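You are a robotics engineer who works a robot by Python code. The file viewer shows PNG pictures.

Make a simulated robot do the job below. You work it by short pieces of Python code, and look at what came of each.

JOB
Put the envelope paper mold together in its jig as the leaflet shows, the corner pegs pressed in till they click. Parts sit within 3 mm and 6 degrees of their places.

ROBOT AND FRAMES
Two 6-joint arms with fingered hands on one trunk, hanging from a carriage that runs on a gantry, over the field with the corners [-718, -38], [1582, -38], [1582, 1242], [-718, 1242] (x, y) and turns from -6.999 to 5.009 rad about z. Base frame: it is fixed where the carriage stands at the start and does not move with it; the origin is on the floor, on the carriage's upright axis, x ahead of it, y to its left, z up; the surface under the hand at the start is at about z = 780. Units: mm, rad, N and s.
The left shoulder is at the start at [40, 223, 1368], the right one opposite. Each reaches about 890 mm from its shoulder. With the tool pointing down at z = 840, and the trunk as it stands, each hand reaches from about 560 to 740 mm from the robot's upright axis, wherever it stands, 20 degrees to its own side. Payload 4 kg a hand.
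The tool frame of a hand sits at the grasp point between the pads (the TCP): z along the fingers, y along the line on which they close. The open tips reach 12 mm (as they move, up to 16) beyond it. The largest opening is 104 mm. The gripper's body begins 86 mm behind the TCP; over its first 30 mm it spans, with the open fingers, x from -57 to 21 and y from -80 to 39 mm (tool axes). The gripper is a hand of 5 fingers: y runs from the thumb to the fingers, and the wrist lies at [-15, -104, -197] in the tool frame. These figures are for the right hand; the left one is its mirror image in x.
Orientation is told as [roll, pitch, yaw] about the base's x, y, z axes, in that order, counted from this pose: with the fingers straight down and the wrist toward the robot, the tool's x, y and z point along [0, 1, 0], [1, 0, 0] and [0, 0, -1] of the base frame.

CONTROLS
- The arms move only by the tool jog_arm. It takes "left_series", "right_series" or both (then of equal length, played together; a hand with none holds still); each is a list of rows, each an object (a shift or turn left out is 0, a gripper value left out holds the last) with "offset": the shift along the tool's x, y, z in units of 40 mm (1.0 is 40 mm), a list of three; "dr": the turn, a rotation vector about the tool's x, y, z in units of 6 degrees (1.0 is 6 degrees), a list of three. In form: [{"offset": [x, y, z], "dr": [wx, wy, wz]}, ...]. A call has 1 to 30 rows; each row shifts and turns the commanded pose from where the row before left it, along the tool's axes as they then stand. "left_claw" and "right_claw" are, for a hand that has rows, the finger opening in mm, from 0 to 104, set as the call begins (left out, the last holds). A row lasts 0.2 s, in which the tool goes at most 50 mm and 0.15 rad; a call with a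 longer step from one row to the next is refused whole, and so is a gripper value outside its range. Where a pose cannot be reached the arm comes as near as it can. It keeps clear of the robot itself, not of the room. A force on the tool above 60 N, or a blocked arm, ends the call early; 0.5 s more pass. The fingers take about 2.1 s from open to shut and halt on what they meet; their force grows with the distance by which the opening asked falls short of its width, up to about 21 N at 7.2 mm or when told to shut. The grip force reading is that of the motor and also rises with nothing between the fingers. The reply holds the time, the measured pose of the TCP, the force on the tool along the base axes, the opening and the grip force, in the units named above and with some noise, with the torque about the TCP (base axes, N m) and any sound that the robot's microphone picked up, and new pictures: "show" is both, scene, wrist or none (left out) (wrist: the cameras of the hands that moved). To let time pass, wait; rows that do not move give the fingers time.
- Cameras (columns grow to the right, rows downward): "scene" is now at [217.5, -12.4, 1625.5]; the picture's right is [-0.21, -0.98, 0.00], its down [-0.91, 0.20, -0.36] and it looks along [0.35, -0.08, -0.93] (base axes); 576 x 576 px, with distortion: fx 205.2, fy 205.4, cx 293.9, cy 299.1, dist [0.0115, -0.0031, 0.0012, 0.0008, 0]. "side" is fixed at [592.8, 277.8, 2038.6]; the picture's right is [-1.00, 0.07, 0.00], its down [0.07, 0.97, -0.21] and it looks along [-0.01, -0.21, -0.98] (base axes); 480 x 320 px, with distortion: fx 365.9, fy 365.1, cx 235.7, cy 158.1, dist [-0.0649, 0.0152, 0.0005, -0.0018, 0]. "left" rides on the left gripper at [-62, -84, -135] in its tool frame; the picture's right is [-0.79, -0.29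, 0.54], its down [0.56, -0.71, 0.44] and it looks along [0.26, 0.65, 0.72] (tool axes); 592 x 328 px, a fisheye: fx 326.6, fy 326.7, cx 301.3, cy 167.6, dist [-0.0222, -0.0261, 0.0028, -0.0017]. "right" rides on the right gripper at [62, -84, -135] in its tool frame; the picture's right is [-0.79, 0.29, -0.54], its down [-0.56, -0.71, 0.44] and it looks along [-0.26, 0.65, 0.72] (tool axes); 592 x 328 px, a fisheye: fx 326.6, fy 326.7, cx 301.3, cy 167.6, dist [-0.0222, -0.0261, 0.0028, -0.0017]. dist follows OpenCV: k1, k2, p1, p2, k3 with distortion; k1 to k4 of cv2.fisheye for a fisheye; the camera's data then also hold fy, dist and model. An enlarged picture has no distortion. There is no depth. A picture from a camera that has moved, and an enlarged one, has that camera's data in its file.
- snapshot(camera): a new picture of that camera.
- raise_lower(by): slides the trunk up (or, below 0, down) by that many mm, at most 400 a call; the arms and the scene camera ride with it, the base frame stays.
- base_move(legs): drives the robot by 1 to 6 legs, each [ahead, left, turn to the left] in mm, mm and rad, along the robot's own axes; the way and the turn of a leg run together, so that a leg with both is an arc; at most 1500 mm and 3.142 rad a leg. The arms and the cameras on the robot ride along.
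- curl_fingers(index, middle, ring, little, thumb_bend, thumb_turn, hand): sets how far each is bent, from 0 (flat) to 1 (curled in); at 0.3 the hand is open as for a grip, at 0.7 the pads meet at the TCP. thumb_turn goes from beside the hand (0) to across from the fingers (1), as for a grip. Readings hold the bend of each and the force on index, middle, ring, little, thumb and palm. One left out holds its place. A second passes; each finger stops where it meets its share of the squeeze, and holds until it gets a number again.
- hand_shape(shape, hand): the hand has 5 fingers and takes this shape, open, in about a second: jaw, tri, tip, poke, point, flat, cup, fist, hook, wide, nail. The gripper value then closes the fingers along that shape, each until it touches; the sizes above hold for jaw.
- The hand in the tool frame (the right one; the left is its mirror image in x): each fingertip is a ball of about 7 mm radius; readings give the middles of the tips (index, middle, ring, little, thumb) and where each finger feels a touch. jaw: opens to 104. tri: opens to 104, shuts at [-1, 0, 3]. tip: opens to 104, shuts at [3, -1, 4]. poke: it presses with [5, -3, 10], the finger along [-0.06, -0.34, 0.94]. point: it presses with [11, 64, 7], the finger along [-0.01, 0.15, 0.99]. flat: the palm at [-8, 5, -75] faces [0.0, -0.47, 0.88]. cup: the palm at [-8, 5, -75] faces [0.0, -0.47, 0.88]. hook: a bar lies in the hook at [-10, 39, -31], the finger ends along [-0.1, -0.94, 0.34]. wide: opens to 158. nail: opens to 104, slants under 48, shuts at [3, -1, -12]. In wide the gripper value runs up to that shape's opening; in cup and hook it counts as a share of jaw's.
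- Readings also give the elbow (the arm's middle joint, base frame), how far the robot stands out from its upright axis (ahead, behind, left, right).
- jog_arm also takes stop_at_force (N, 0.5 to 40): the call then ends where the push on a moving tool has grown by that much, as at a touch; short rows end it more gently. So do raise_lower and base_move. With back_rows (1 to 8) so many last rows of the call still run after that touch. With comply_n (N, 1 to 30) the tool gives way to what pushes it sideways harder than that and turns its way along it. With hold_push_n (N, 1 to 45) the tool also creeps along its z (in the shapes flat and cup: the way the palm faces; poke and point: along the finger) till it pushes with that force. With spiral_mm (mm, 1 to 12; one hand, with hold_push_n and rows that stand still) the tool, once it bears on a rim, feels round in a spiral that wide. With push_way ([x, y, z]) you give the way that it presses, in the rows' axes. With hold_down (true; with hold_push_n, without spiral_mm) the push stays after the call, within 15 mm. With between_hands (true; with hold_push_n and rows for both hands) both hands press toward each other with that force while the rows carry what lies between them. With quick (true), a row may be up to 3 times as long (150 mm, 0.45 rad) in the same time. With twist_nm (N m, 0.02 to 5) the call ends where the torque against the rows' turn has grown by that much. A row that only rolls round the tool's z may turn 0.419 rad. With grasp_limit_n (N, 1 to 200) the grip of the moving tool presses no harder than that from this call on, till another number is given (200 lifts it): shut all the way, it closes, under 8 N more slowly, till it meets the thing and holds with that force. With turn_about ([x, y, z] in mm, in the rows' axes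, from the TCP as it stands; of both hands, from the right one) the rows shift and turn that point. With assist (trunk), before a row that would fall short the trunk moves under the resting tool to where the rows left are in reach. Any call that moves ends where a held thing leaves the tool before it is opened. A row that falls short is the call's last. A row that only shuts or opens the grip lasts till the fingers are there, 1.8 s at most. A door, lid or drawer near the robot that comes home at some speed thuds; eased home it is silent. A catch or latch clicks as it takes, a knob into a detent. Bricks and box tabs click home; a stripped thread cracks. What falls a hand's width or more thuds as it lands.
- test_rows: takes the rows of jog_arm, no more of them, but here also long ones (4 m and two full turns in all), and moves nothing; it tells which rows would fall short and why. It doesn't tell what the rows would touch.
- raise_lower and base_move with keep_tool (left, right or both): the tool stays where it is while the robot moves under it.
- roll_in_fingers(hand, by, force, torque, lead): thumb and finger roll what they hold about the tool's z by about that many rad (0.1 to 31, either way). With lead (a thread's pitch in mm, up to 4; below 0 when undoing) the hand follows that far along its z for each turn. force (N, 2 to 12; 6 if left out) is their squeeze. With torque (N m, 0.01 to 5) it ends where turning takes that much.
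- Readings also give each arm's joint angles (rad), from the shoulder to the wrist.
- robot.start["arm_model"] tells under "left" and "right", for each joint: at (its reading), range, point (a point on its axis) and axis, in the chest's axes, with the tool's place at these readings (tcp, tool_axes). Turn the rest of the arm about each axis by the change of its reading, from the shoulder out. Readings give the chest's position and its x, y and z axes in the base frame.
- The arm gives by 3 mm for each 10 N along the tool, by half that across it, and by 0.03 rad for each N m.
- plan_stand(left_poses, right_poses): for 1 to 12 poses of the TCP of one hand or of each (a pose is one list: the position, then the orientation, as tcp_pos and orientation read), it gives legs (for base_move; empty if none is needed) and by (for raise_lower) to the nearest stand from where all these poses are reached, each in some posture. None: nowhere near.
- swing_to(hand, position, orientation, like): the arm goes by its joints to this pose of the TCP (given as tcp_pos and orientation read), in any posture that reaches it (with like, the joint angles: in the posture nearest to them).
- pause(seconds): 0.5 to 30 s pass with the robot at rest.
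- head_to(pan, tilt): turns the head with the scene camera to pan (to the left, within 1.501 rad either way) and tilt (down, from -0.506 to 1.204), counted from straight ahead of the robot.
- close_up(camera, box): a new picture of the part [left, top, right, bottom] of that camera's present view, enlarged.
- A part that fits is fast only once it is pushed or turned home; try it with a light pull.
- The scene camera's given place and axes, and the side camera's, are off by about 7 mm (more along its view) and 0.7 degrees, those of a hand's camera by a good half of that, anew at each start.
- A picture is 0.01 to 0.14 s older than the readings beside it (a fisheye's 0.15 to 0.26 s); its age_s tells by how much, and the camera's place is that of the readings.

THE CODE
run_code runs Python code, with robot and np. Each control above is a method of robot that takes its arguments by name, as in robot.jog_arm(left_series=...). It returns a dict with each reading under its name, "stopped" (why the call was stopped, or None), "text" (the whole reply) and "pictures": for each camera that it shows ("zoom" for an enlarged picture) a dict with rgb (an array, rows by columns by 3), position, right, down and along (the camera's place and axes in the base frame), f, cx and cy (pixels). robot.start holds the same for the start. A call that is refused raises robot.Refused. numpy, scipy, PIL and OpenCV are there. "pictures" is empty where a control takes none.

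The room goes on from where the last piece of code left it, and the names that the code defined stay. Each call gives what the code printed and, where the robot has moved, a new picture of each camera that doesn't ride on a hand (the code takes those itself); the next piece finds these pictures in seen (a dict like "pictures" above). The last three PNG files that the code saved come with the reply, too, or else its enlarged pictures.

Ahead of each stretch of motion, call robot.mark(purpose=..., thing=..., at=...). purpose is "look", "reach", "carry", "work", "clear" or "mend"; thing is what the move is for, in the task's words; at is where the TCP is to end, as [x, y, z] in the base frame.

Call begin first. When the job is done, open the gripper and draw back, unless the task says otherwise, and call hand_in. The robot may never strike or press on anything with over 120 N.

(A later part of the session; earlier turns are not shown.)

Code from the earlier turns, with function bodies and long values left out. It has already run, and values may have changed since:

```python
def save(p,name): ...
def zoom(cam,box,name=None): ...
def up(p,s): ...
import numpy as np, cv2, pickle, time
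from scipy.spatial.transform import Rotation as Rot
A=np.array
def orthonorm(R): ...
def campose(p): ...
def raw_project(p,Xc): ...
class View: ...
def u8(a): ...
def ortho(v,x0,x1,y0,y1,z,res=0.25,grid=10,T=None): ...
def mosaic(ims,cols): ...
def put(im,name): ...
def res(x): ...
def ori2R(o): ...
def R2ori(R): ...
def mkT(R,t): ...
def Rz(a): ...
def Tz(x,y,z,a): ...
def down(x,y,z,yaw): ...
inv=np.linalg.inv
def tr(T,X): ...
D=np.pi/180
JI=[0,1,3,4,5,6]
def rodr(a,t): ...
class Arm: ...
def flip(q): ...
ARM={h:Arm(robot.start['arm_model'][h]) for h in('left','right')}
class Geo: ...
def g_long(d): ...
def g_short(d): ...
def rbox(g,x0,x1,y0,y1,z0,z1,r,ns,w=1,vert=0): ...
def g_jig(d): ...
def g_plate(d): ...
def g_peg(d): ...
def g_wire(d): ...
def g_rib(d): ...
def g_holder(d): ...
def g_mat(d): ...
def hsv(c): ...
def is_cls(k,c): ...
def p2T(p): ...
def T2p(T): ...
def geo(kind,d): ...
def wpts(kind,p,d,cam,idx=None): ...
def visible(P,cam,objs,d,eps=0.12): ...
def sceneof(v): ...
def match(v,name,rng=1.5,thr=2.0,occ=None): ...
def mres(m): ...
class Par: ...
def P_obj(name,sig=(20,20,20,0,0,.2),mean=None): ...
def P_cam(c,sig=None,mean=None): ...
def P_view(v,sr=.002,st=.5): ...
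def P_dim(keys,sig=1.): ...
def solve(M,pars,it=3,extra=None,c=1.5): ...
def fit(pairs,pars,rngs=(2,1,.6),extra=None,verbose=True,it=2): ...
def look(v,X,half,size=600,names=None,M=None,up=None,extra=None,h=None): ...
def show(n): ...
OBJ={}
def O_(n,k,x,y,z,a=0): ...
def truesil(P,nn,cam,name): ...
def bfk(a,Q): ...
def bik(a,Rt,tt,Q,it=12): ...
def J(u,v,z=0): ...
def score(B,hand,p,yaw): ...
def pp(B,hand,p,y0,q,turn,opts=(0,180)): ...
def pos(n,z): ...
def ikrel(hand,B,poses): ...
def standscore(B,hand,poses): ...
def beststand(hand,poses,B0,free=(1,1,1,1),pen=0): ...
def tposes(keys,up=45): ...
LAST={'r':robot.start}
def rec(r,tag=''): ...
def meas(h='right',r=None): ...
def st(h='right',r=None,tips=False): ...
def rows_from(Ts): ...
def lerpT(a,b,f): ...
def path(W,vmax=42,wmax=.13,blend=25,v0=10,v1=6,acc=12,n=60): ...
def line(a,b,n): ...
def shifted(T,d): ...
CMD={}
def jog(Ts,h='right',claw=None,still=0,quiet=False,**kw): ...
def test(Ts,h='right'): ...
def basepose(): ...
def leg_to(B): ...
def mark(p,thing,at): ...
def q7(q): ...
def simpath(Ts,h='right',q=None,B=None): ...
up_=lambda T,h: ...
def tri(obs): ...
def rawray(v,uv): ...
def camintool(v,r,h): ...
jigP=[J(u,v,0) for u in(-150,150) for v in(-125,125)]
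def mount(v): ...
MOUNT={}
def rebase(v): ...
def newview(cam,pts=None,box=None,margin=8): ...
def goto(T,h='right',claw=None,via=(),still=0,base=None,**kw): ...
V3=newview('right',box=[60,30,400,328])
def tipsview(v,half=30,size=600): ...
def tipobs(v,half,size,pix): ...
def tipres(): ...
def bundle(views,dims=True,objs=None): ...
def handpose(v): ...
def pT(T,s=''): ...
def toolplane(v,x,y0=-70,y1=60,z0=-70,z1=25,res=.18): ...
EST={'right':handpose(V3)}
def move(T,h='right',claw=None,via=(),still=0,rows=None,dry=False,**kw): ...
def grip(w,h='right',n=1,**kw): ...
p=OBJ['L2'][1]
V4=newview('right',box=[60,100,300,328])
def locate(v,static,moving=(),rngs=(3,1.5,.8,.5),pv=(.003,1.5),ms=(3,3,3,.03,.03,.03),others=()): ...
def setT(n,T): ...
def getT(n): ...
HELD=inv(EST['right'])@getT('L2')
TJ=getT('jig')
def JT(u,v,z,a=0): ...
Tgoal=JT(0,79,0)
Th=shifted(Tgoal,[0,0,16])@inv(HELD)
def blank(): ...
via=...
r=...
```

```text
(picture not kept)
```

```python
blank()
Tgoal=JT(0,-79,0,180)
Th=shifted(Tgoal,[0,0,16])@inv(HELD); pT(Th)
E=EST['right']
via=[up_(E,68),down(790,-80,885,-35*D),up_(Th,45)]
move(Th,via=via,dry=True,blend=[30,120,30],wmax=.145)
# where does the upper arm meet the trunk?
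a=ARM['right']; B=basepose(); C=Tz(B[0],B[1],B[3],B[2]*D); q0=A(LAST['r']['right_joint angles'])[JI]
for q1,q4 in((-.8,2.0),(-.4,1.7),(0,1.3),(.3,1.0),(.6,.7)):
    out=[]
    for q2 in(-.1,-.2,-.3,-.37):
        q=A([q1,q2,q4,-.7,-1,1.3]); qm=q.copy(); qm[1]=0.05
        Ts=[C@a.fk(q0*(1-f)+qm*f) for f in np.linspace(0,1,16)]+[C@a.fk(qm*(1-f)+q*f) for f in np.linspace(0,1,8)[1:]]
        t=robot.test_rows(right_series=rows_from(Ts))['text'].split('\n')[0]; out.append('ok' if 'every' in t else t[t.find('(')+8:][:52])
    print(q1,out)
```

```text
[524.89 -52.28 834.24] [ 0.3  -0.13 71.04]
sim ok True min margin 0.41 min sv 0.128 max step 0.25 end [-0.46  1.06  1.66  1.65 -1.4  -2.02] sv end 0.22
26 rows: every row is in reach
right fingertips at the last pose, as now bent (base frame): [[523.0, -34.0, 834.0], [540.0, -40.0, 834.0], [548.0, -67.0, 896.0], [562.0, -75.0, 901.0], [520.0, -66.0, 835.0]]
-0.8 ['ok', " the arm would meet the robot's body; short by 12.0 ", " the arm would meet the robot's body; short by 13.0 ", " the arm would meet the robot's body; short by 11.0 "]
-0.4 ['ok', " the arm would meet the robot's body; short by 3.0 m", " the arm would meet the robot's body; short by 4.0 m", " the arm would meet the robot's body; short by 27.0 "]
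0 ['ok', 'ok', " the arm would meet the robot's body; short by 29.0 ", " the arm would meet the robot's body; short by 31.0 "]
0.3 ['ok', 'ok', " the arm would meet the robot's body; short by 35.0 ", " the arm would meet the robot's body; short by 40.0 "]
0.6 ['ok', 'ok', 'ok', " the arm would meet the robot's body; short by 4.0 m"]
at 14 s; pictures: scene, side, z.png
```

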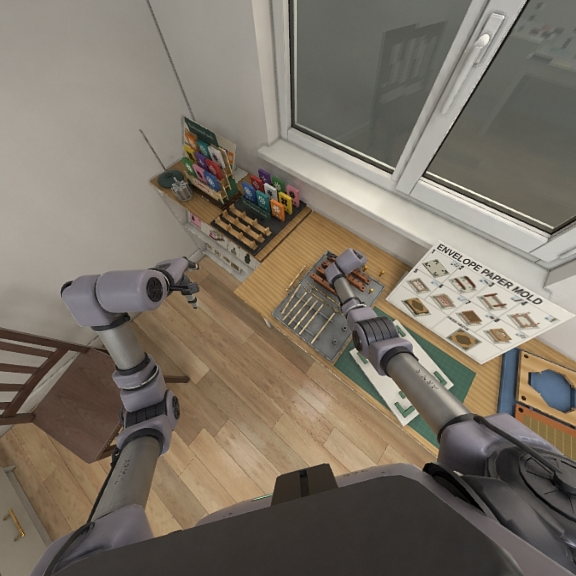

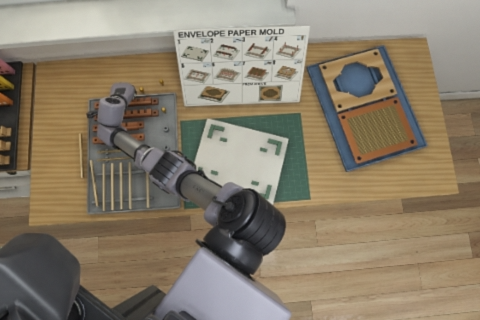

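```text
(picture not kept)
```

```python
mark('carry','first long rail',Tgoal@inv(HELD))
r=move(Th,via=via,blend=[30,120,30],wmax=.145,v1=3); print(LAST['r']['chest position'])
setT('L2',EST['right']@HELD)
V5=newview('right',box=[20,30,460,328]); put(up(V5.raw,2),'a.png')
M=locate(V5,['jig','plate'],['L2'],pv=(.004,2.5))
def err(n,G):
    e=inv(G)@getT(n); p=T2p(e); print('   error of',n,'xyz',p[:3].round(2),'rx ry rz',(p[3:]/D).round(2)); return p
err('L2',Tgoal); print((inv(handpose(V5))@getT('L2')).round(3))
put(mosaic([look(V5,J(-100,-79,10),45,600,['L2','jig']),look(V5,J(100,-79,10),45,600,['L2','jig'])],2),'b.png')
```

```text
t=19.9 right [525.1 -52.1 838.9] [ 0.74  0.11 70.93] F [-0.7, -0.2, 0.0] Tq [0.02, 0.0, 0.02] w 15.5 g 21.2 ff [11.1, 9.3, 0.0, 0.0, 20.3, 0.0] stop: None
   > right_touch: [[7.7, 11.2, 4.1], [-10.1, 10.9, 4.1], -, -, [0.1, -10.4, 2.8]]
   > right joints allow a turn about the tool's z of: [1.047, -0.698]
[668.3, 453.6, 1368.0]
fit n=153 med=0.83 sigma, 0.055 mm, inl 0.95
   matches [('right', 'jig', 61), ('right', 'plate', 33), ('right', 'L2', 59)] d [ 0.003 -0.006 -0.     3.884 -1.126 -0.205]
    L2 [527.77 -54.08 817.73] [  0.45  -0.78 162.48] sd [0.087 0.159 0.161 0.007 0.002 0.001]
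   hand vis [526.98 -50.66 841.23] [ 1.04  0.16 71.21]
   hand read [525.1 -52.1 838.9] [ 0.74  0.11 70.93]
   error of L2 xyz [-1.28  0.14 22.61] rx ry rz [ 0.45 -0.78  1.59]
[[ 1.    -0.022  0.005 -2.274]
 [-0.022 -1.     0.005 -2.918]
 [ 0.005 -0.005 -1.    23.471]
 [ 0.     0.     0.     1.   ]]
at 20 s; pictures: scene, side, a.png, b.png
```

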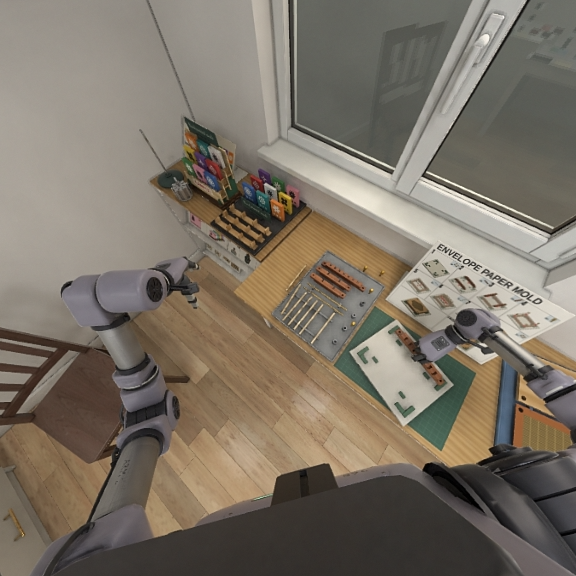

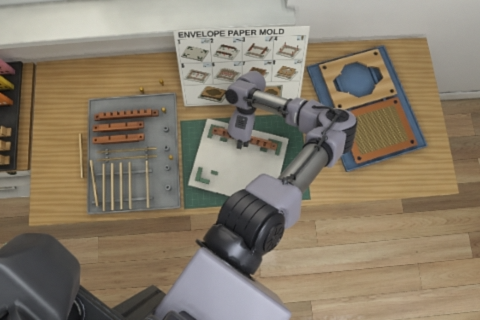

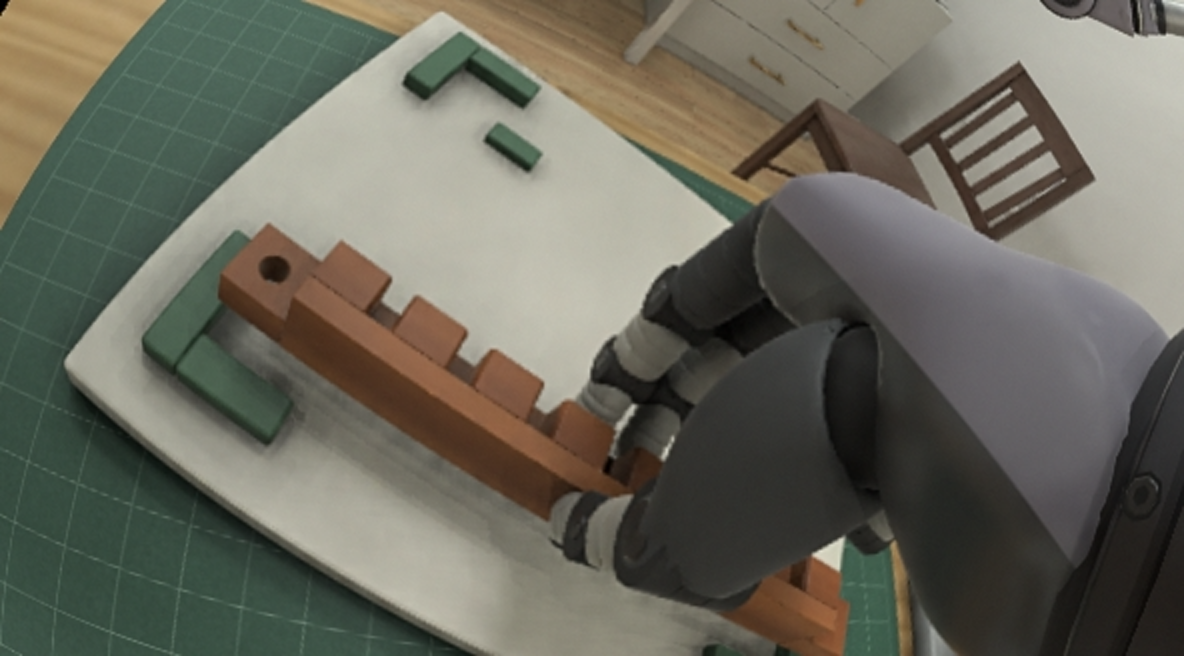

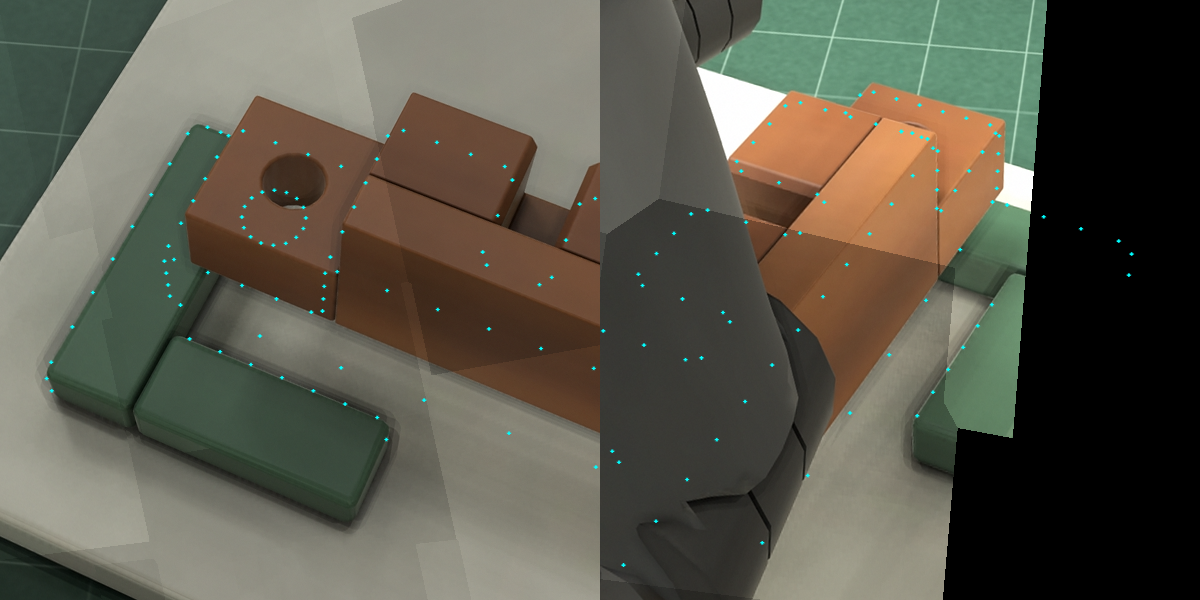

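```python
def move(T,h='right',claw=None,via=(),still=0,rows=None,dry=False,**kw):
    """from the estimated pose to T, as the same shift of the commanded pose"""
    pk={k:kw.pop(k) for k in list(kw) if k in('vmax','wmax','blend','v0','v1','acc')}
    Ts=path([EST[h]]+list(via)+[T],**pk) if rows is None else line(EST[h],T,rows)
    dR=EST[h][:3,:3].T@CMD[h][:3,:3]; dp=CMD[h][:3,3]-EST[h][:3,3]
    Ts=[mkT(t[:3,:3]@dR,t[:3,3]+dp) for t in Ts]
    if dry:
        simpath(Ts,h); t=robot.test_rows(**{h+'_series':rows_from(Ts if len(Ts)<=31 else [Ts[int(round(i))] for i in np.linspace(0,len(Ts)-1,31)])})['text'].split('\n')[0]; print(len(Ts)-1,'rows:',t); return 'every row' in t
    parts=[Ts] if len(Ts)+still<=31 else [Ts[:len(Ts)//2+1],Ts[len(Ts)//2:]]
    m0=meas(h); E0=EST[h].copy()
    for i,t in enumerate(parts):
        r=jog(t,h,claw if i==0 else None,still if i==len(parts)-1 else 0,**kw)
        if r['stopped'] is not None: break
    if r['stopped'] is None and not any(k in kw for k in('hold_push_n','comply_n')): EST[h]=T.copy()
    else: EST[h]=shifted(mkT(meas(h)[:3,:3]@m0[:3,:3].T@E0[:3,:3],E0[:3,3]),meas(h)[:3,3]-m0[:3,3])
    return r
def st(h='right',r=None,tips=False):
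    r=r or LAST['r']
    print('t=%.1f'%r['time_s'],h,A(r[h+'_tcp_pos']),(A(r[h+'_orientation'])/D).round(2),'F',r[h+'_force'],'Tq',r[h+'_wrist_torque'],'w',r[h+'_grip_width'],'g',r[h+'_gripper_force'],'ff',r[h+'_finger forces'],'stop:',r['stopped'])
    known=('time_s','left_','right_','trunk travel','robot x','stands out','chest ','head pan','right joints allow','left joints allow')
    for l in r['text'].split('\n'):
        if not l.startswith(known) or (l.startswith(h) and any(w in l for w in('touch','sound','mean'))): print('   >',l)
    if tips: print('   tips',r[h+'_fingertips'],'chest',r['chest position'])
pT(CMD['right'],'cmd')
def heldfit(v,static,name,others=(),pv=(.004,2.5),rngs=(4,2,1),ms=(1.5,1.5,1.5,.03,.03,.03)):
    fit([(v,n) for n in static],P_view(v,*pv),rngs=rngs,verbose=False)
    setT(name,handpose(v)@HELD)
    for w,pw in others: fit([(w,n) for n in static],P_view(w,*pw),rngs=rngs,verbose=False)
    return locate(v,static,[name],rngs=(2,1.2,.8,.5),pv=pv,ms=ms,others=others)
def extviews(pts):
    return [(newview('scene',pts=pts),(.002,2.)),(newview('side',pts=pts),(.0003,.3))]
ex=extviews(jigP)
M=heldfit(V5,['jig','plate'],'L2',ex)
err('L2',Tgoal); print((inv(handpose(V5))@getT('L2')).round(3))
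put(mosaic([look(V5,J(-100,-79,10),45,500,['L2','jig']),look(V5,J(100,-79,10),45,500,['L2','jig']),look(ex[0][0],J(0,-79,10),140,500,['L2','jig'])],3),'b.png')
```

```text
cmd [525.1  -51.08 838.11] [ 0.77  0.04 70.94]
fit n=1062 med=0.60 sigma, 0.102 mm, inl 0.90
   matches [('right', 'jig', 62), ('right', 'plate', 33), ('right', 'L2', 169), ('scene', 'jig', 177), ('scene', 'plate', 66), ('scene', 'L2', 180), ('side', 'jig', 147), ('side', 'plate', 57), ('side', 'L2', 171)] d [ 0.004 -0.006  0.     3.621 -1.002  0.001]
    L2 [528.71 -51.33 817.9 ] [  1.42  -0.11 160.41] sd [0.044 0.052 0.083 0.002 0.001 0.   ]
   hand vis [526.93 -50.57 840.95] [ 1.04  0.11 71.19]
   hand read [525.1 -52.1 838.9] [ 0.74  0.11 70.93]
   error of L2 xyz [-1.27 -2.77 22.78] rx ry rz [ 1.42 -0.11 -0.48]
[[ 1.     0.014  0.016 -2.354]
 [ 0.014 -1.     0.023 -0.102]
 [ 0.016 -0.023 -1.    23.015]
 [ 0.     0.     0.     1.   ]]
at 20 s; pictures: b.png
```

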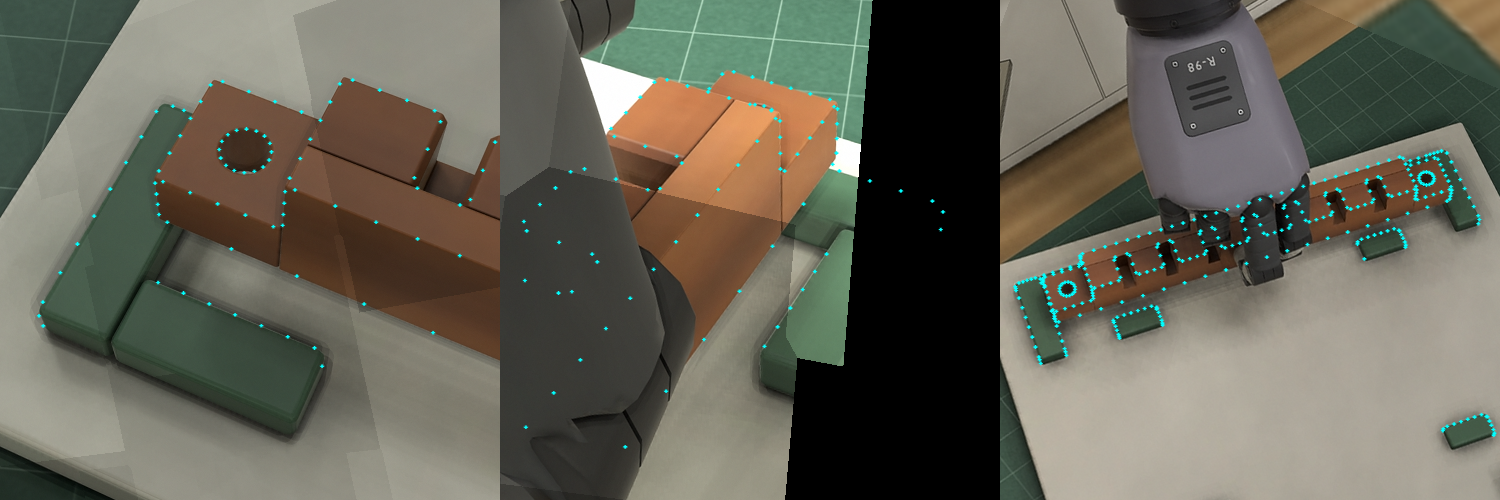

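```python
EST['right']=handpose(V5); HELD=inv(EST['right'])@getT('L2')
r=move(shifted(Tgoal,[0,0,10])@inv(HELD),rows=3)
def handview(boxes,h='right'):
    v=newview(h)
    for b in boxes: v.cover(robot,b)
    return v
RB=[[30,10,300,260],[340,250,440,328]]
V6=handview(RB); ex=extviews([J(u,v,0) for u in(-150,150) for v in(-125,100)])
M=heldfit(V6,['jig','plate'],'L2',ex)
err('L2',Tgoal)
put(mosaic([look(V6,J(-100,-79,10),45,500,['L2','jig']),look(ex[0][0],J(0,-79,10),140,500)],3),'b.png')
```

```text
t=20.9 right [525.1 -53.6 825.4] [ 0.69 -1.2  71.56] F [-0.8, -0.1, 0.3] Tq [0.0, 0.01, 0.02] w 15.5 g 21.2 ff [10.9, 9.2, 0.0, 0.0, 20.1, 0.1] stop: None
   > right_touch: [[6.7, 10.7, 3.4], [-10.1, 10.5, 2.4], -, -, [1.0, -10.4, 3.4]]
fit n=837 med=0.56 sigma, 0.091 mm, inl 0.87
   matches [('right', 'jig', 64), ('right', 'plate', 35), ('right', 'L2', 79), ('scene', 'jig', 174), ('scene', 'plate', 65), ('scene', 'L2', 128), ('side', 'jig', 136), ('side', 'plate', 56), ('side', 'L2', 100)] d [-0.001 -0.003 -0.001  1.357 -0.205  0.942]
    L2 [528.79 -51.34 802.58] [ -1.79   0.9  160.47] sd [0.063 0.108 0.074 0.005 0.001 0.001]
   hand vis [526.26 -53.05 825.27] [ 0.76 -1.07 71.63]
   hand read [525.1 -53.6 825.4] [ 0.69 -1.2  71.56]
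   error of L2 xyz [-1.34 -2.79  7.46] rx ry rz [-1.79  0.9  -0.42]
at 21 s; pictures: scene, side, b.png
```

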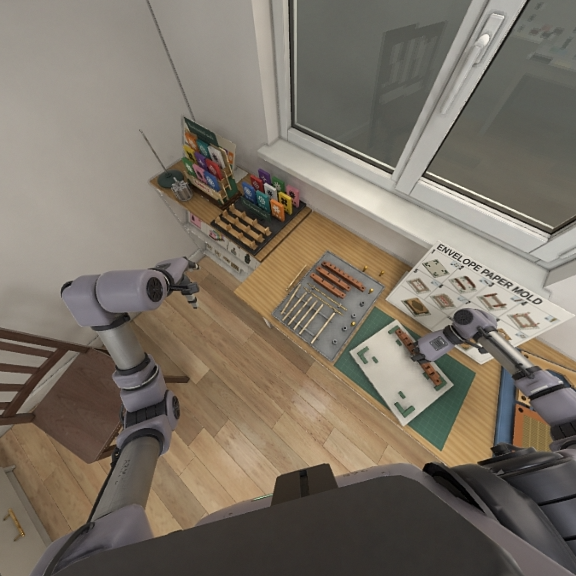

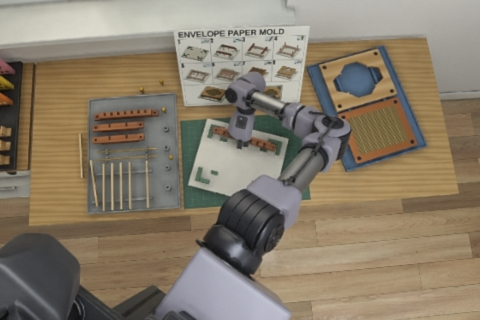

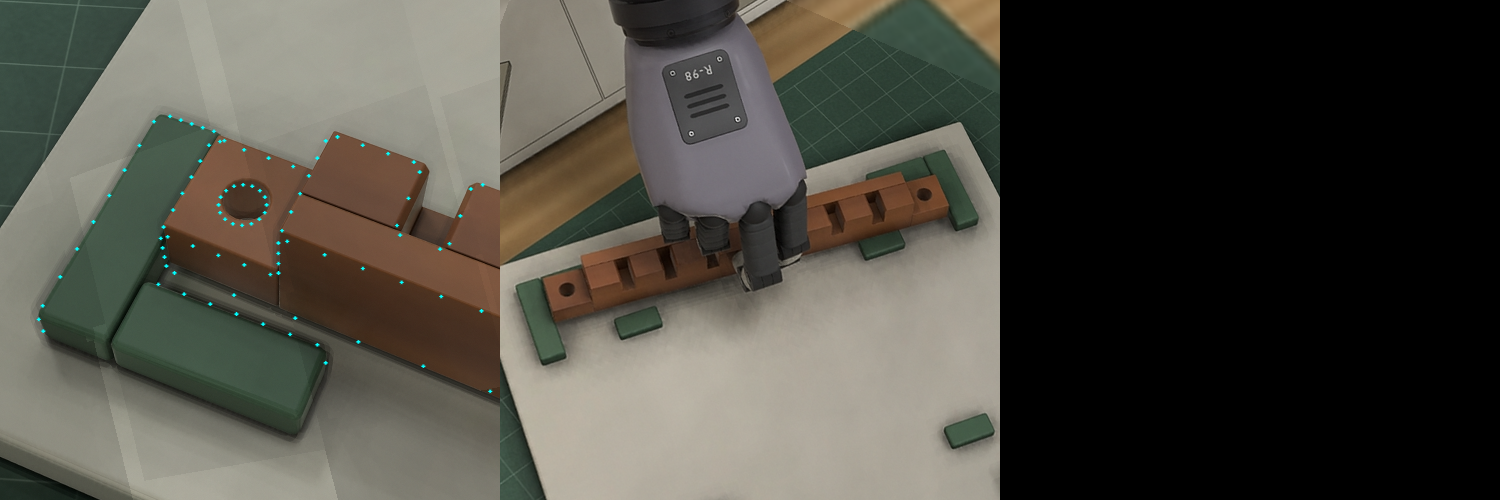

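```python
def cost_of(pairs,rng=.6):
    c=0
    for v,n in pairs:
        m=match(v,n,rng)
        if m is not None: c+=np.exp(-.5*(mres(m)/1.5)**2).sum()
    return c
def multistart(name,views,sig=(2,2,2,.03,.03,.03),n=8,rngs=(3,2,1.2,.7),seed=0,free=(6,6,6,.1,.1,.1)):
    rg=np.random.default_rng(seed); p0=OBJ[name][1].copy(); out=[]; pairs=[(v,name) for v in views]
    for k in range(n):
        OBJ[name][1][:]=p0+(rg.normal(size=6)*A(sig) if k else 0)
        try: fit(pairs,P_obj(name,free),rngs=rngs,verbose=False); out.append((cost_of(pairs),OBJ[name][1].copy()))
        except Exception as e: pass
    out.sort(key=lambda t:-t[0]); OBJ[name][1][:]=out[0][1]; print('   starts',[round(o[0]) for o in out])
setT('L2',handpose(V6)@HELD)
multistart('L2',[V6,ex[0][0],ex[1][0]],n=10)
M=locate(V6,['jig','plate'],['L2'],rngs=(1,.6),others=ex); err('L2',Tgoal); print((inv(handpose(V6))@getT('L2')).round(3))
put(mosaic([look(V6,J(-100,-79,10),45,500,['L2','jig']),look(V6,J(100,-79,10),45,500,['L2','jig']),look(ex[0][0],J(0,-79,10),140,500,['L2']),look(V6,tr(handpose(V6),[0,0,0]),35,500),look(V5,tr(handpose(V5),[0,0,0]),35,500),look(ex[1][0],J(0,-79,10),140,500,['L2'])],3),'b.png')
```

```text
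starts [251, 214, 208, 207, 196, 196, 150, 127, 120, 117]
fit n=958 med=0.52 sigma, 0.084 mm, inl 0.90
   matches [('right', 'jig', 66), ('right', 'plate', 35), ('right', 'L2', 130), ('scene', 'jig', 172), ('scene', 'plate', 65), ('scene', 'L2', 150), ('side', 'jig', 141), ('side', 'plate', 56), ('side', 'L2', 143)] d [-0.001 -0.002 -0.     1.08  -0.2    0.872]
    L2 [527.83 -53.56 802.14] [ -0.5    0.74 158.58] sd [0.05  0.076 0.083 0.002 0.001 0.001]
   hand vis [526.13 -53.1  825.25] [ 0.73 -1.1  71.59]
   hand read [525.1 -53.6 825.4] [ 0.69 -1.2  71.56]
   error of L2 xyz [-1.17 -0.37  7.02] rx ry rz [-0.5   0.74 -2.31]
[[ 0.998  0.053  0.026 -2.055]
 [ 0.052 -0.999  0.011 -0.341]
 [ 0.027 -0.01  -1.    23.085]
 [ 0.     0.     0.     1.   ]]
at 21 s; pictures: b.png
```

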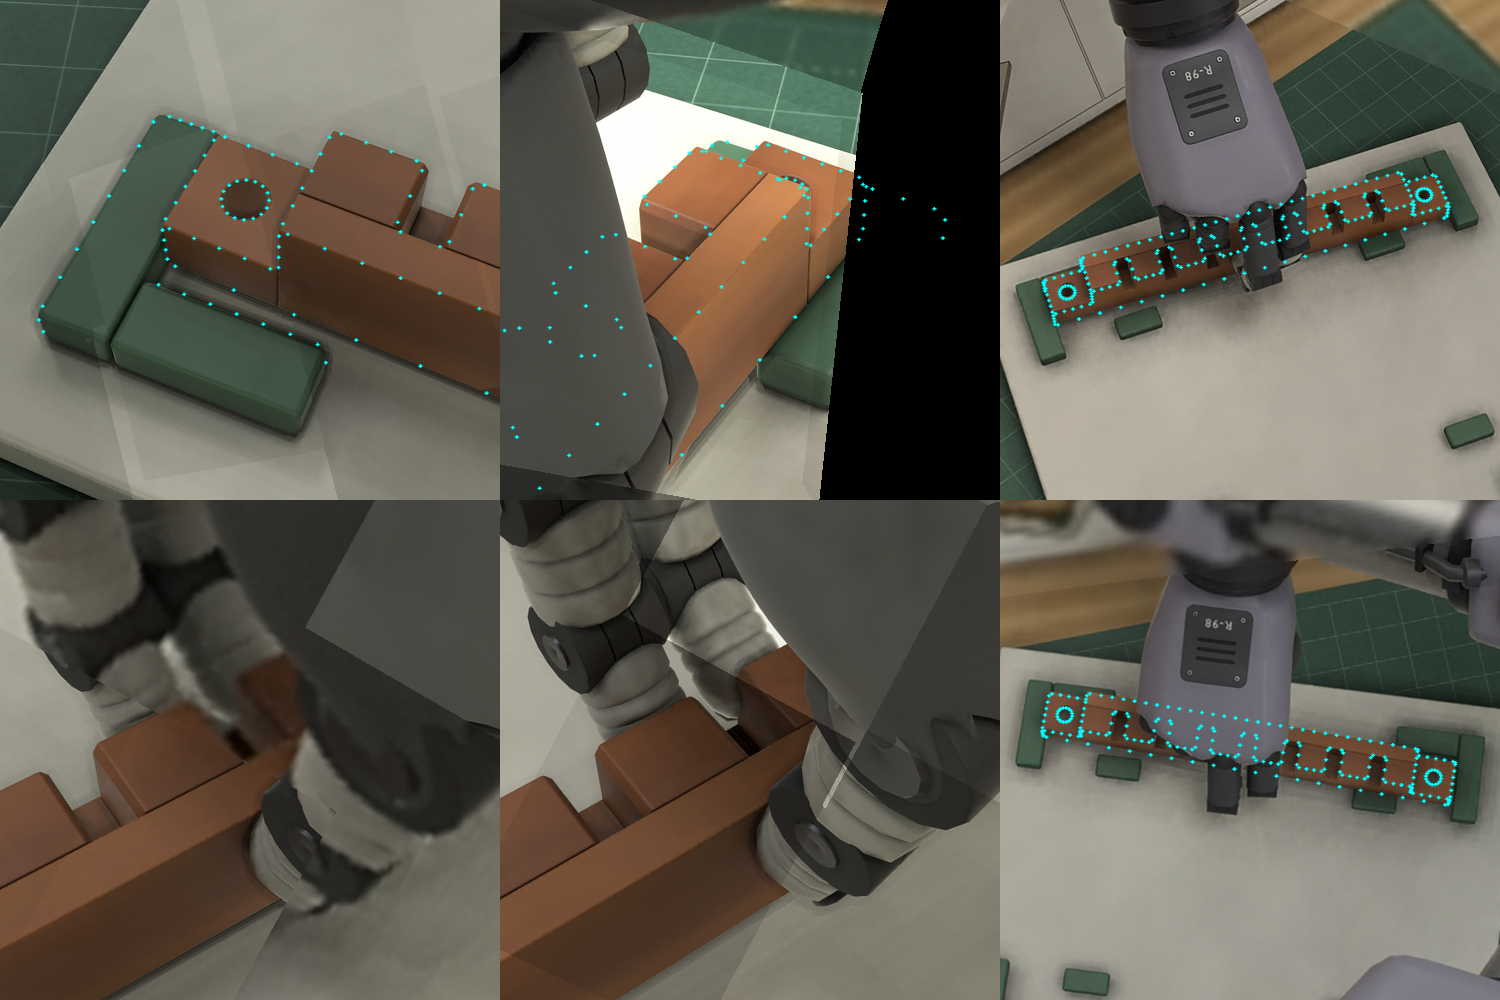

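```python
r=rec(robot.pause(seconds=.5)); st(tips=True)
HELD=inv(handpose(V6))@getT('L2')
V7=handview(RB); V7.d[:]=V6.d; ex=extviews([J(u,v,0) for u in(-150,150) for v in(-125,100)])
fit([(V7,n) for n in('jig','plate')],P_view(V7,.004,2.5),rngs=(3,2,1),verbose=False)
for w,pw in ex: fit([(w,n) for n in('jig','plate')],P_view(w,*pw),rngs=(3,2,1),verbose=False)
setT('L2',handpose(V7)@HELD); multistart('L2',[V7,ex[0][0],ex[1][0]],n=8)
M=locate(V7,['jig','plate'],['L2'],rngs=(1,.6),others=ex); err('L2',Tgoal); print((inv(handpose(V7))@getT('L2')).round(3))
put(mosaic([look(V7,J(-100,-79,10),45,500,['L2','jig']),look(V7,J(100,-79,10),45,500,['L2','jig']),look(ex[0][0],J(0,-79,10),140,500,['L2'])],3),'b.png')
```

```text
t=21.4 right [525.1 -53.4 825.3] [ 0.69 -1.2  71.56] F [-0.2, -0.5, -0.1] Tq [-0.04, 0.02, 0.01] w 15.5 g 21.0 ff [11.1, 9.2, 0.0, 0.0, 20.4, 0.0] stop: None
   > right_mean force: [0.03, -0.55, 0.11]
   > right_touch: [[6.7, 11.3, 4.6], [-9.8, 9.4, 2.5], -, -, [1.1, -11.3, 3.3]]
   tips [[7.0, 15.6, 4.6], [-10.1, 15.0, 3.9], [-26.6, -4.4, -65.6], [-43.3, -7.2, -70.5], [1.4, -16.9, 3.5]] chest [668.3, 453.5, 1368.0]
   starts [418, 418, 418, 417, 417, 215, 195, 193]
fit n=1053 med=0.40 sigma, 0.067 mm, inl 0.96
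   matches [('right', 'jig', 64), ('right', 'plate', 35), ('right', 'L2', 153), ('scene', 'jig', 173), ('scene', 'plate', 67), ('scene', 'L2', 193), ('side', 'jig', 142), ('side', 'plate', 56), ('side', 'L2', 170)] d [-0.002 -0.005 -0.001  1.169 -0.021  0.408]
    L2 [527.25 -54.18 802.15] [ -0.31   1.1  158.28] sd [0.043 0.057 0.059 0.002 0.001 0.   ]
   hand vis [525.61 -53.49 825.07] [ 0.84 -0.94 71.65]
   hand read [525.1 -53.4 825.3] [ 0.69 -1.2  71.56]
   error of L2 xyz [-0.83  0.4   7.03] rx ry rz [-0.31  1.1  -2.61]
[[ 0.998  0.059  0.034 -2.119]
 [ 0.058 -0.998  0.012 -0.509]
 [ 0.035 -0.01  -0.999 22.89 ]
 [ 0.     0.     0.     1.   ]]
at 21 s; pictures: scene, side, b.png
```

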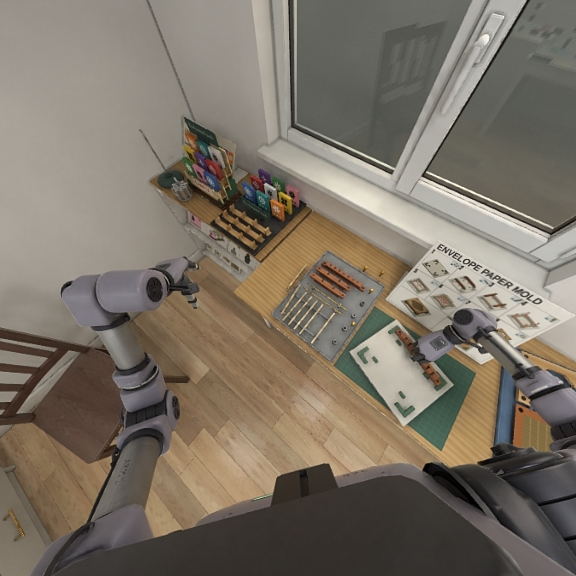

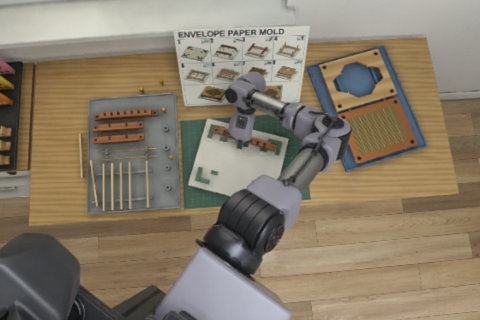

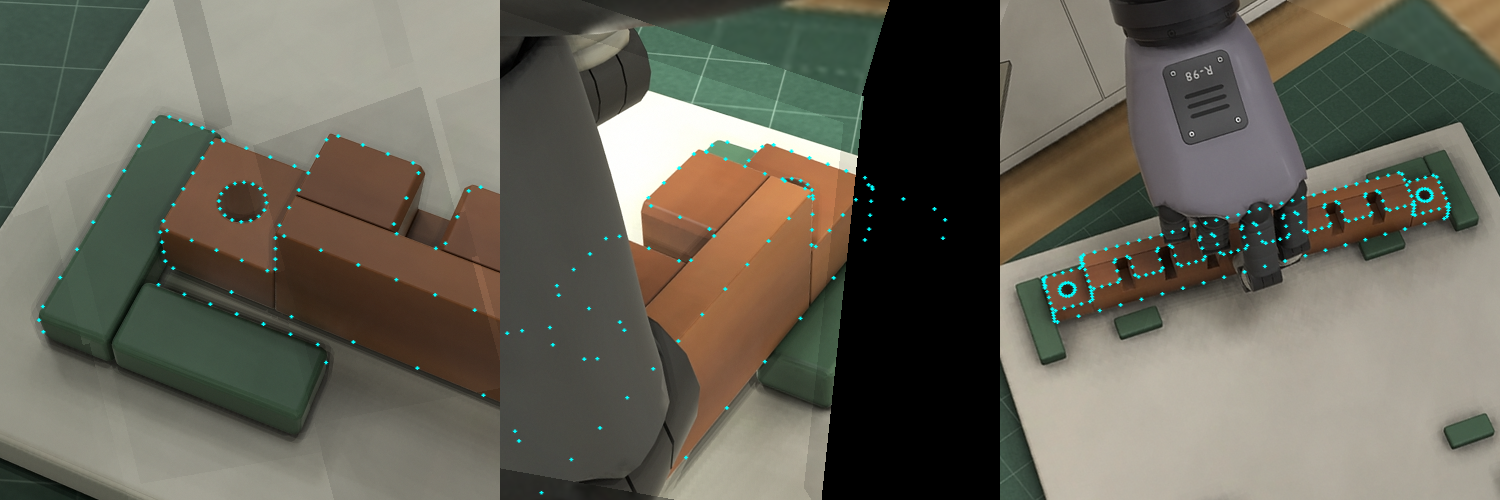

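```python
def survey(name,static,boxes,pts,goal,h='right',n=6,ext=True,prev=None):
    global HELD,VH,EX
    VH=handview(boxes,h); EX=extviews(pts) if ext else []
    if prev is not None: VH.d[:]=prev.d
    fit([(VH,k) for k in static],P_view(VH,.004,2.5),rngs=(4,2,1),verbose=False)
    for w,pw in EX: fit([(w,k) for k in static],P_view(w,*pw),rngs=(4,2,1),verbose=False)
    setT(name,handpose(VH)@HELD); multistart(name,[VH]+[w for w,_ in EX],n=n,sig=(1,1,1,.02,.02,.03))
    M=locate(VH,static,[name],rngs=(1,.6,.4),others=EX); e=err(name,goal)
    EST[h]=handpose(VH); HELD=inv(EST[h])@getT(name); print('   held',HELD[:3,3].round(2),(Rot.from_matrix(HELD[:3,:3]@np.diag([1,-1,-1.])).as_rotvec()/D).round(2)); return e
EST['right']=handpose(V7); HELD=inv(EST['right'])@getT('L2')
r=move(shifted(Tgoal,[0,0,10])@inv(HELD),via=[up_(EST['right'],2)],vmax=3,blend=1.5,still=1)
ptsB=[J(u,v,0) for u in(-150,150) for v in(-125,100)]
e=survey('L2',['jig','plate'],RB,ptsB,Tgoal)
put(mosaic([look(VH,J(-100,-79,10),45,500,['L2','jig']),look(VH,J(100,-79,10),45,500,['L2','jig']),look(EX[0][0],J(0,-79,10),140,500)],3),'b.png')
```

```text
t=22.3 right [522.8 -53.6 826.7] [ 1.89 -1.26 73.85] F [-0.3, 0.5, 0.0] Tq [-0.03, 0.05, -0.01] w 15.6 g 21.4 ff [10.7, 10.3, 0.1, 0.0, 20.9, 0.1] stop: None
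   > right_touch: [[7.4, 10.8, 4.1], [-9.7, 11.4, 4.2], -, -, [-0.4, -10.8, 3.3]]
   starts [378, 268, 255, 254, 233, 166]
fit n=998 med=0.38 sigma, 0.073 mm, inl 0.95
   matches [('right', 'jig', 67), ('right', 'plate', 37), ('right', 'L2', 91), ('scene', 'jig', 170), ('scene', 'plate', 67), ('scene', 'L2', 194), ('side', 'jig', 143), ('side', 'plate', 56), ('side', 'L2', 173)] d [ 0.    -0.001 -0.003  1.687 -0.518  0.747]
    L2 [525.55 -53.41 804.67] [  0.02  -1.   162.52] sd [0.048 0.061 0.075 0.002 0.001 0.   ]
   hand vis [524.29 -52.66 827.25] [ 1.84 -1.2  73.99]
   hand read [522.8 -53.6 826.7] [ 1.89 -1.26 73.85]
   error of L2 xyz [1.04 0.23 9.55] rx ry rz [ 0.02 -1.    1.63]
   held [-2.13 -0.84 22.52] [ 1.19 -0.85  1.5 ]
at 22 s; pictures: scene, side, b.png
```

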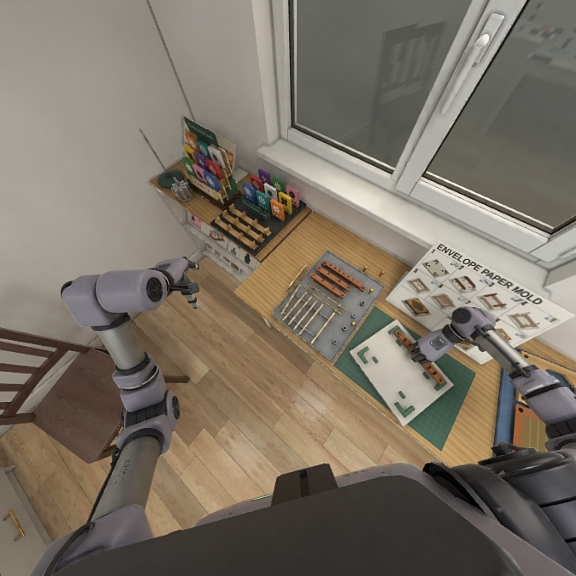

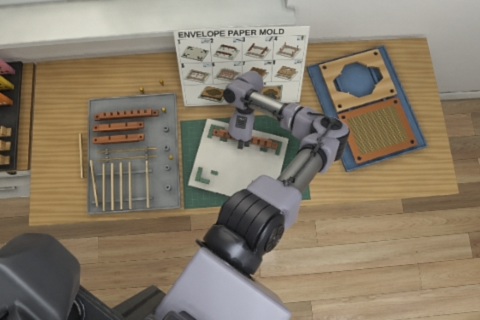

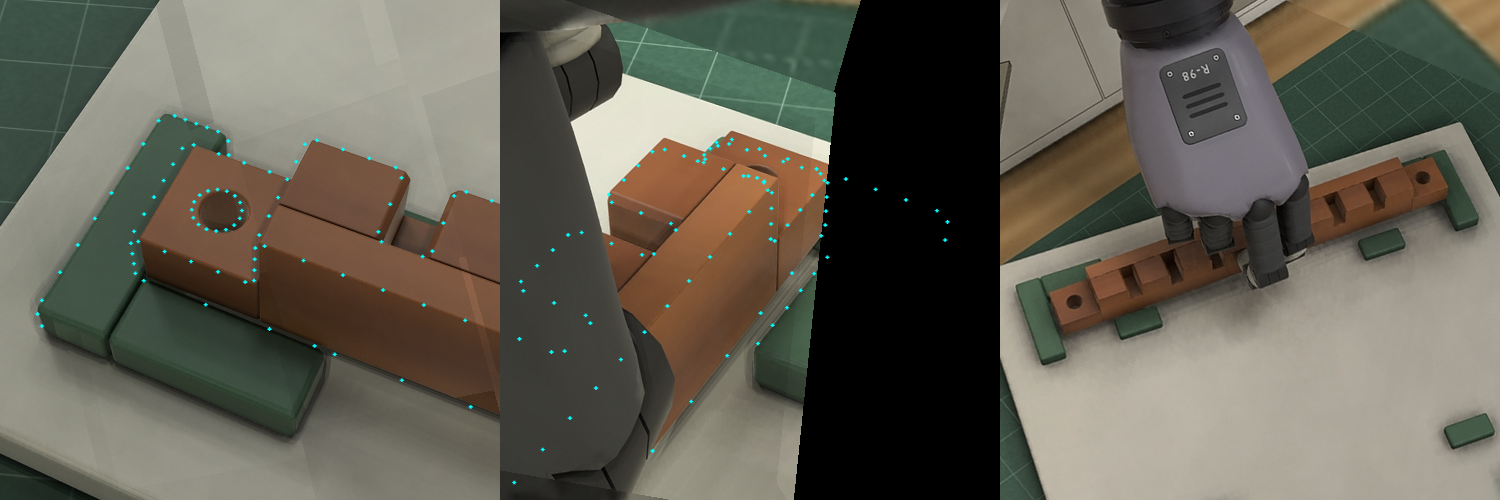

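```python
r=rec(robot.pause(seconds=.5)); st()
e=survey('L2',['jig','plate'],RB,ptsB,Tgoal)
put(mosaic([look(VH,J(-100,-79,10),45,500,['L2','jig']),look(VH,J(100,-79,10),45,500,['L2','jig']),look(EX[0][0],J(0,-79,10),140,500)],3),'b.png')
```

```text
t=22.8 right [523.2 -53.5 826.7] [ 1.78 -1.2  73.85] F [-0.3, -0.3, -1.1] Tq [0.01, 0.01, -0.02] w 15.6 g 21.0 ff [10.6, 10.3, 0.0, 0.0, 21.0, 0.0] stop: None
   > right_mean force: [0.13, -0.34, -0.6]
   > right_touch: [[7.1, 10.3, 4.3], [-9.9, 11.5, 4.1], -, -, [0.3, -11.4, 2.5]]
   starts [420, 420, 420, 420, 420, 420]
fit n=1058 med=0.37 sigma, 0.065 mm, inl 0.96
   matches [('right', 'jig', 73), ('right', 'plate', 37), ('right', 'L2', 152), ('scene', 'jig', 171), ('scene', 'plate', 67), ('scene', 'L2', 191), ('side', 'jig', 141), ('side', 'plate', 56), ('side', 'L2', 170)] d [ 0.002 -0.006 -0.002  2.037  0.021  0.02 ]
    L2 [525.74 -53.49 804.36] [ -0.46  -0.78 162.66] sd [0.04  0.053 0.05  0.002 0.001 0.   ]
   hand vis [524.11 -53.17 827.37] [ 1.97 -1.09 74.12]
   hand read [523.2 -53.5 826.7] [ 1.78 -1.2  73.85]
   error of L2 xyz [0.84 0.24 9.24] rx ry rz [-0.46 -0.78  1.77]
   held [-2.44 -0.3  22.94] [ 0.6  -1.21  1.47]
at 23 s; pictures: scene, side, b.png
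```

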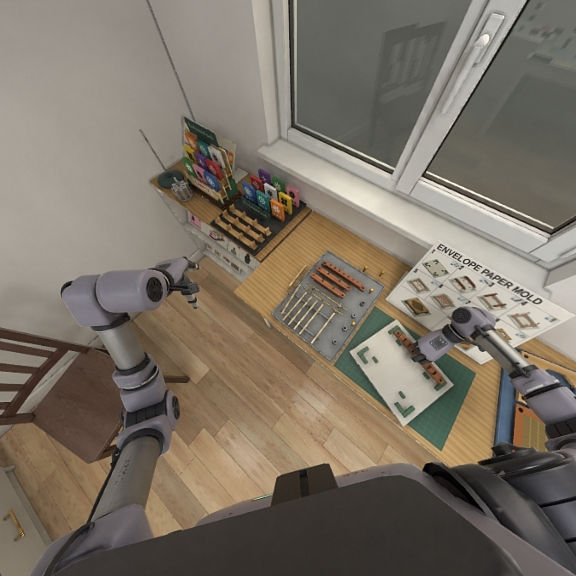

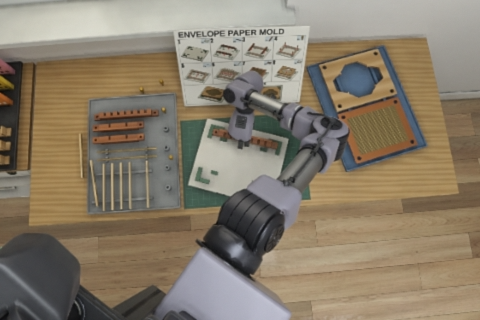

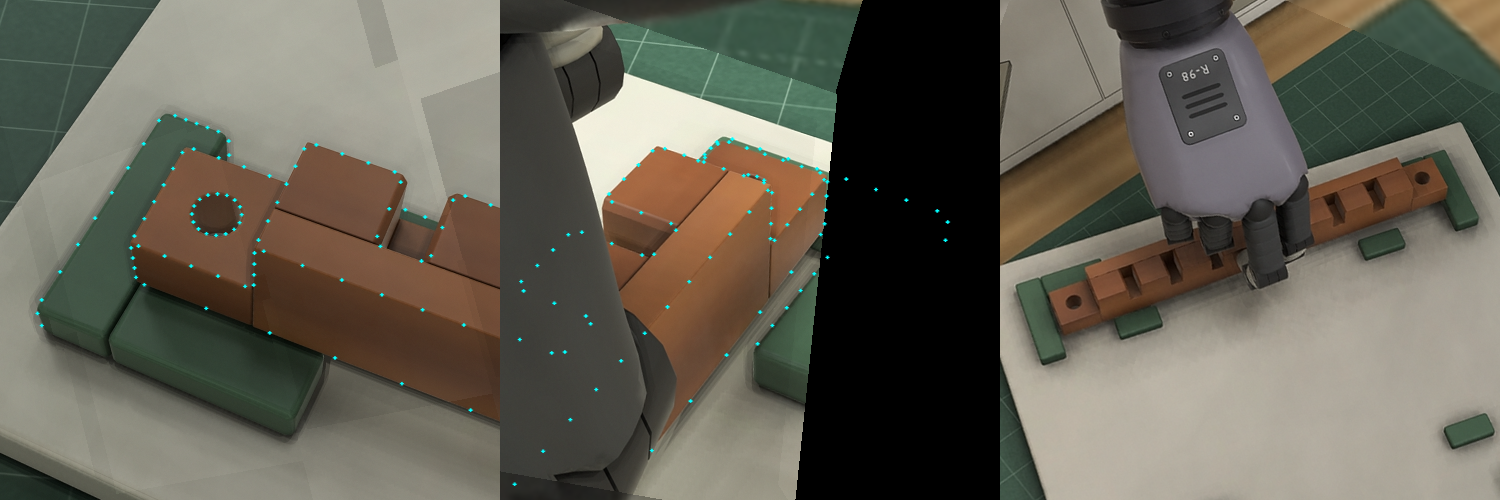

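```python
def movels(Ts,h='right',claw=None,still=0,**kw):
    """explicit list of estimated poses after the present one"""
    Ts=[EST[h]]+list(Ts); dR=EST[h][:3,:3].T@CMD[h][:3,:3]; dp=CMD[h][:3,3]-EST[h][:3,3]; m0=meas(h); E0=EST[h].copy()
    r=jog([mkT(t[:3,:3]@dR,t[:3,3]+dp) for t in Ts],h,claw,still,**kw)
    if r['stopped'] is None and not any(k in kw for k in('hold_push_n','comply_n')): EST[h]=Ts[-1].copy()
    else: EST[h]=shifted(mkT(meas(h)[:3,:3]@m0[:3,:3].T@E0[:3,:3],E0[:3,3]),meas(h)[:3,3]-m0[:3,3])
    return r
G=lambda z:shifted(Tgoal,[0,0,z])@inv(HELD)
Ts=line(EST['right'],G(9.3),2)[1:]+[G(z) for z in(9,7.5,5.5,3.5,2,.8,-.3)]
r=movels(Ts,still=3,stop_at_force=3)
if r['stopped']: r=rec(robot.pause(seconds=.5)); st()
e=survey('L2',['jig','plate'],RB,ptsB,Tgoal)
put(mosaic([look(VH,J(-100,-79,10),45,500,['L2','jig']),look(VH,J(100,-79,10),45,500,['L2','jig']),look(EX[0][0],J(0,-79,10),140,500)],3),'b.png')
```

```text
t=25.3 right [523.  -53.4 817.8] [ 1.09 -0.86 72.08] F [0.2, 0.3, 0.0] Tq [0.02, -0.02, 0.0] w 15.6 g 20.6 ff [10.8, 10.2, 0.0, 0.1, 21.0, 0.0] stop: None
   > right_mean force: [-0.3, -0.02, -0.87]
   > right_touch: [[6.9, 10.3, 4.6], [-10.7, 10.9, 4.3], -, -, [-0.3, -10.9, 2.7]]
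   starts [413, 413, 413, 413, 413, 412]
fit n=1041 med=0.44 sigma, 0.069 mm, inl 0.96
   matches [('right', 'jig', 75), ('right', 'plate', 31), ('right', 'L2', 145), ('scene', 'jig', 172), ('scene', 'plate', 67), ('scene', 'L2', 187), ('side', 'jig', 142), ('side', 'plate', 57), ('side', 'L2', 165)] d [ 0.001 -0.005 -0.001  2.319 -0.063  1.264]
    L2 [526.59 -53.14 794.78] [  0.01  -0.07 160.88] sd [0.039 0.053 0.047 0.002 0.001 0.   ]
   hand vis [524.78 -52.5  817.77] [ 1.26 -0.72 72.28]
   hand read [523.  -53.4 817.8] [ 1.09 -0.86 72.08]
   error of L2 xyz [ 0.15 -0.37 -0.34] rx ry rz [ 0.01 -0.07 -0.01]
   held [-2.42 -0.34 22.94] [ 0.71 -1.2   1.41]
at 25 s; pictures: scene, side, b.png
```

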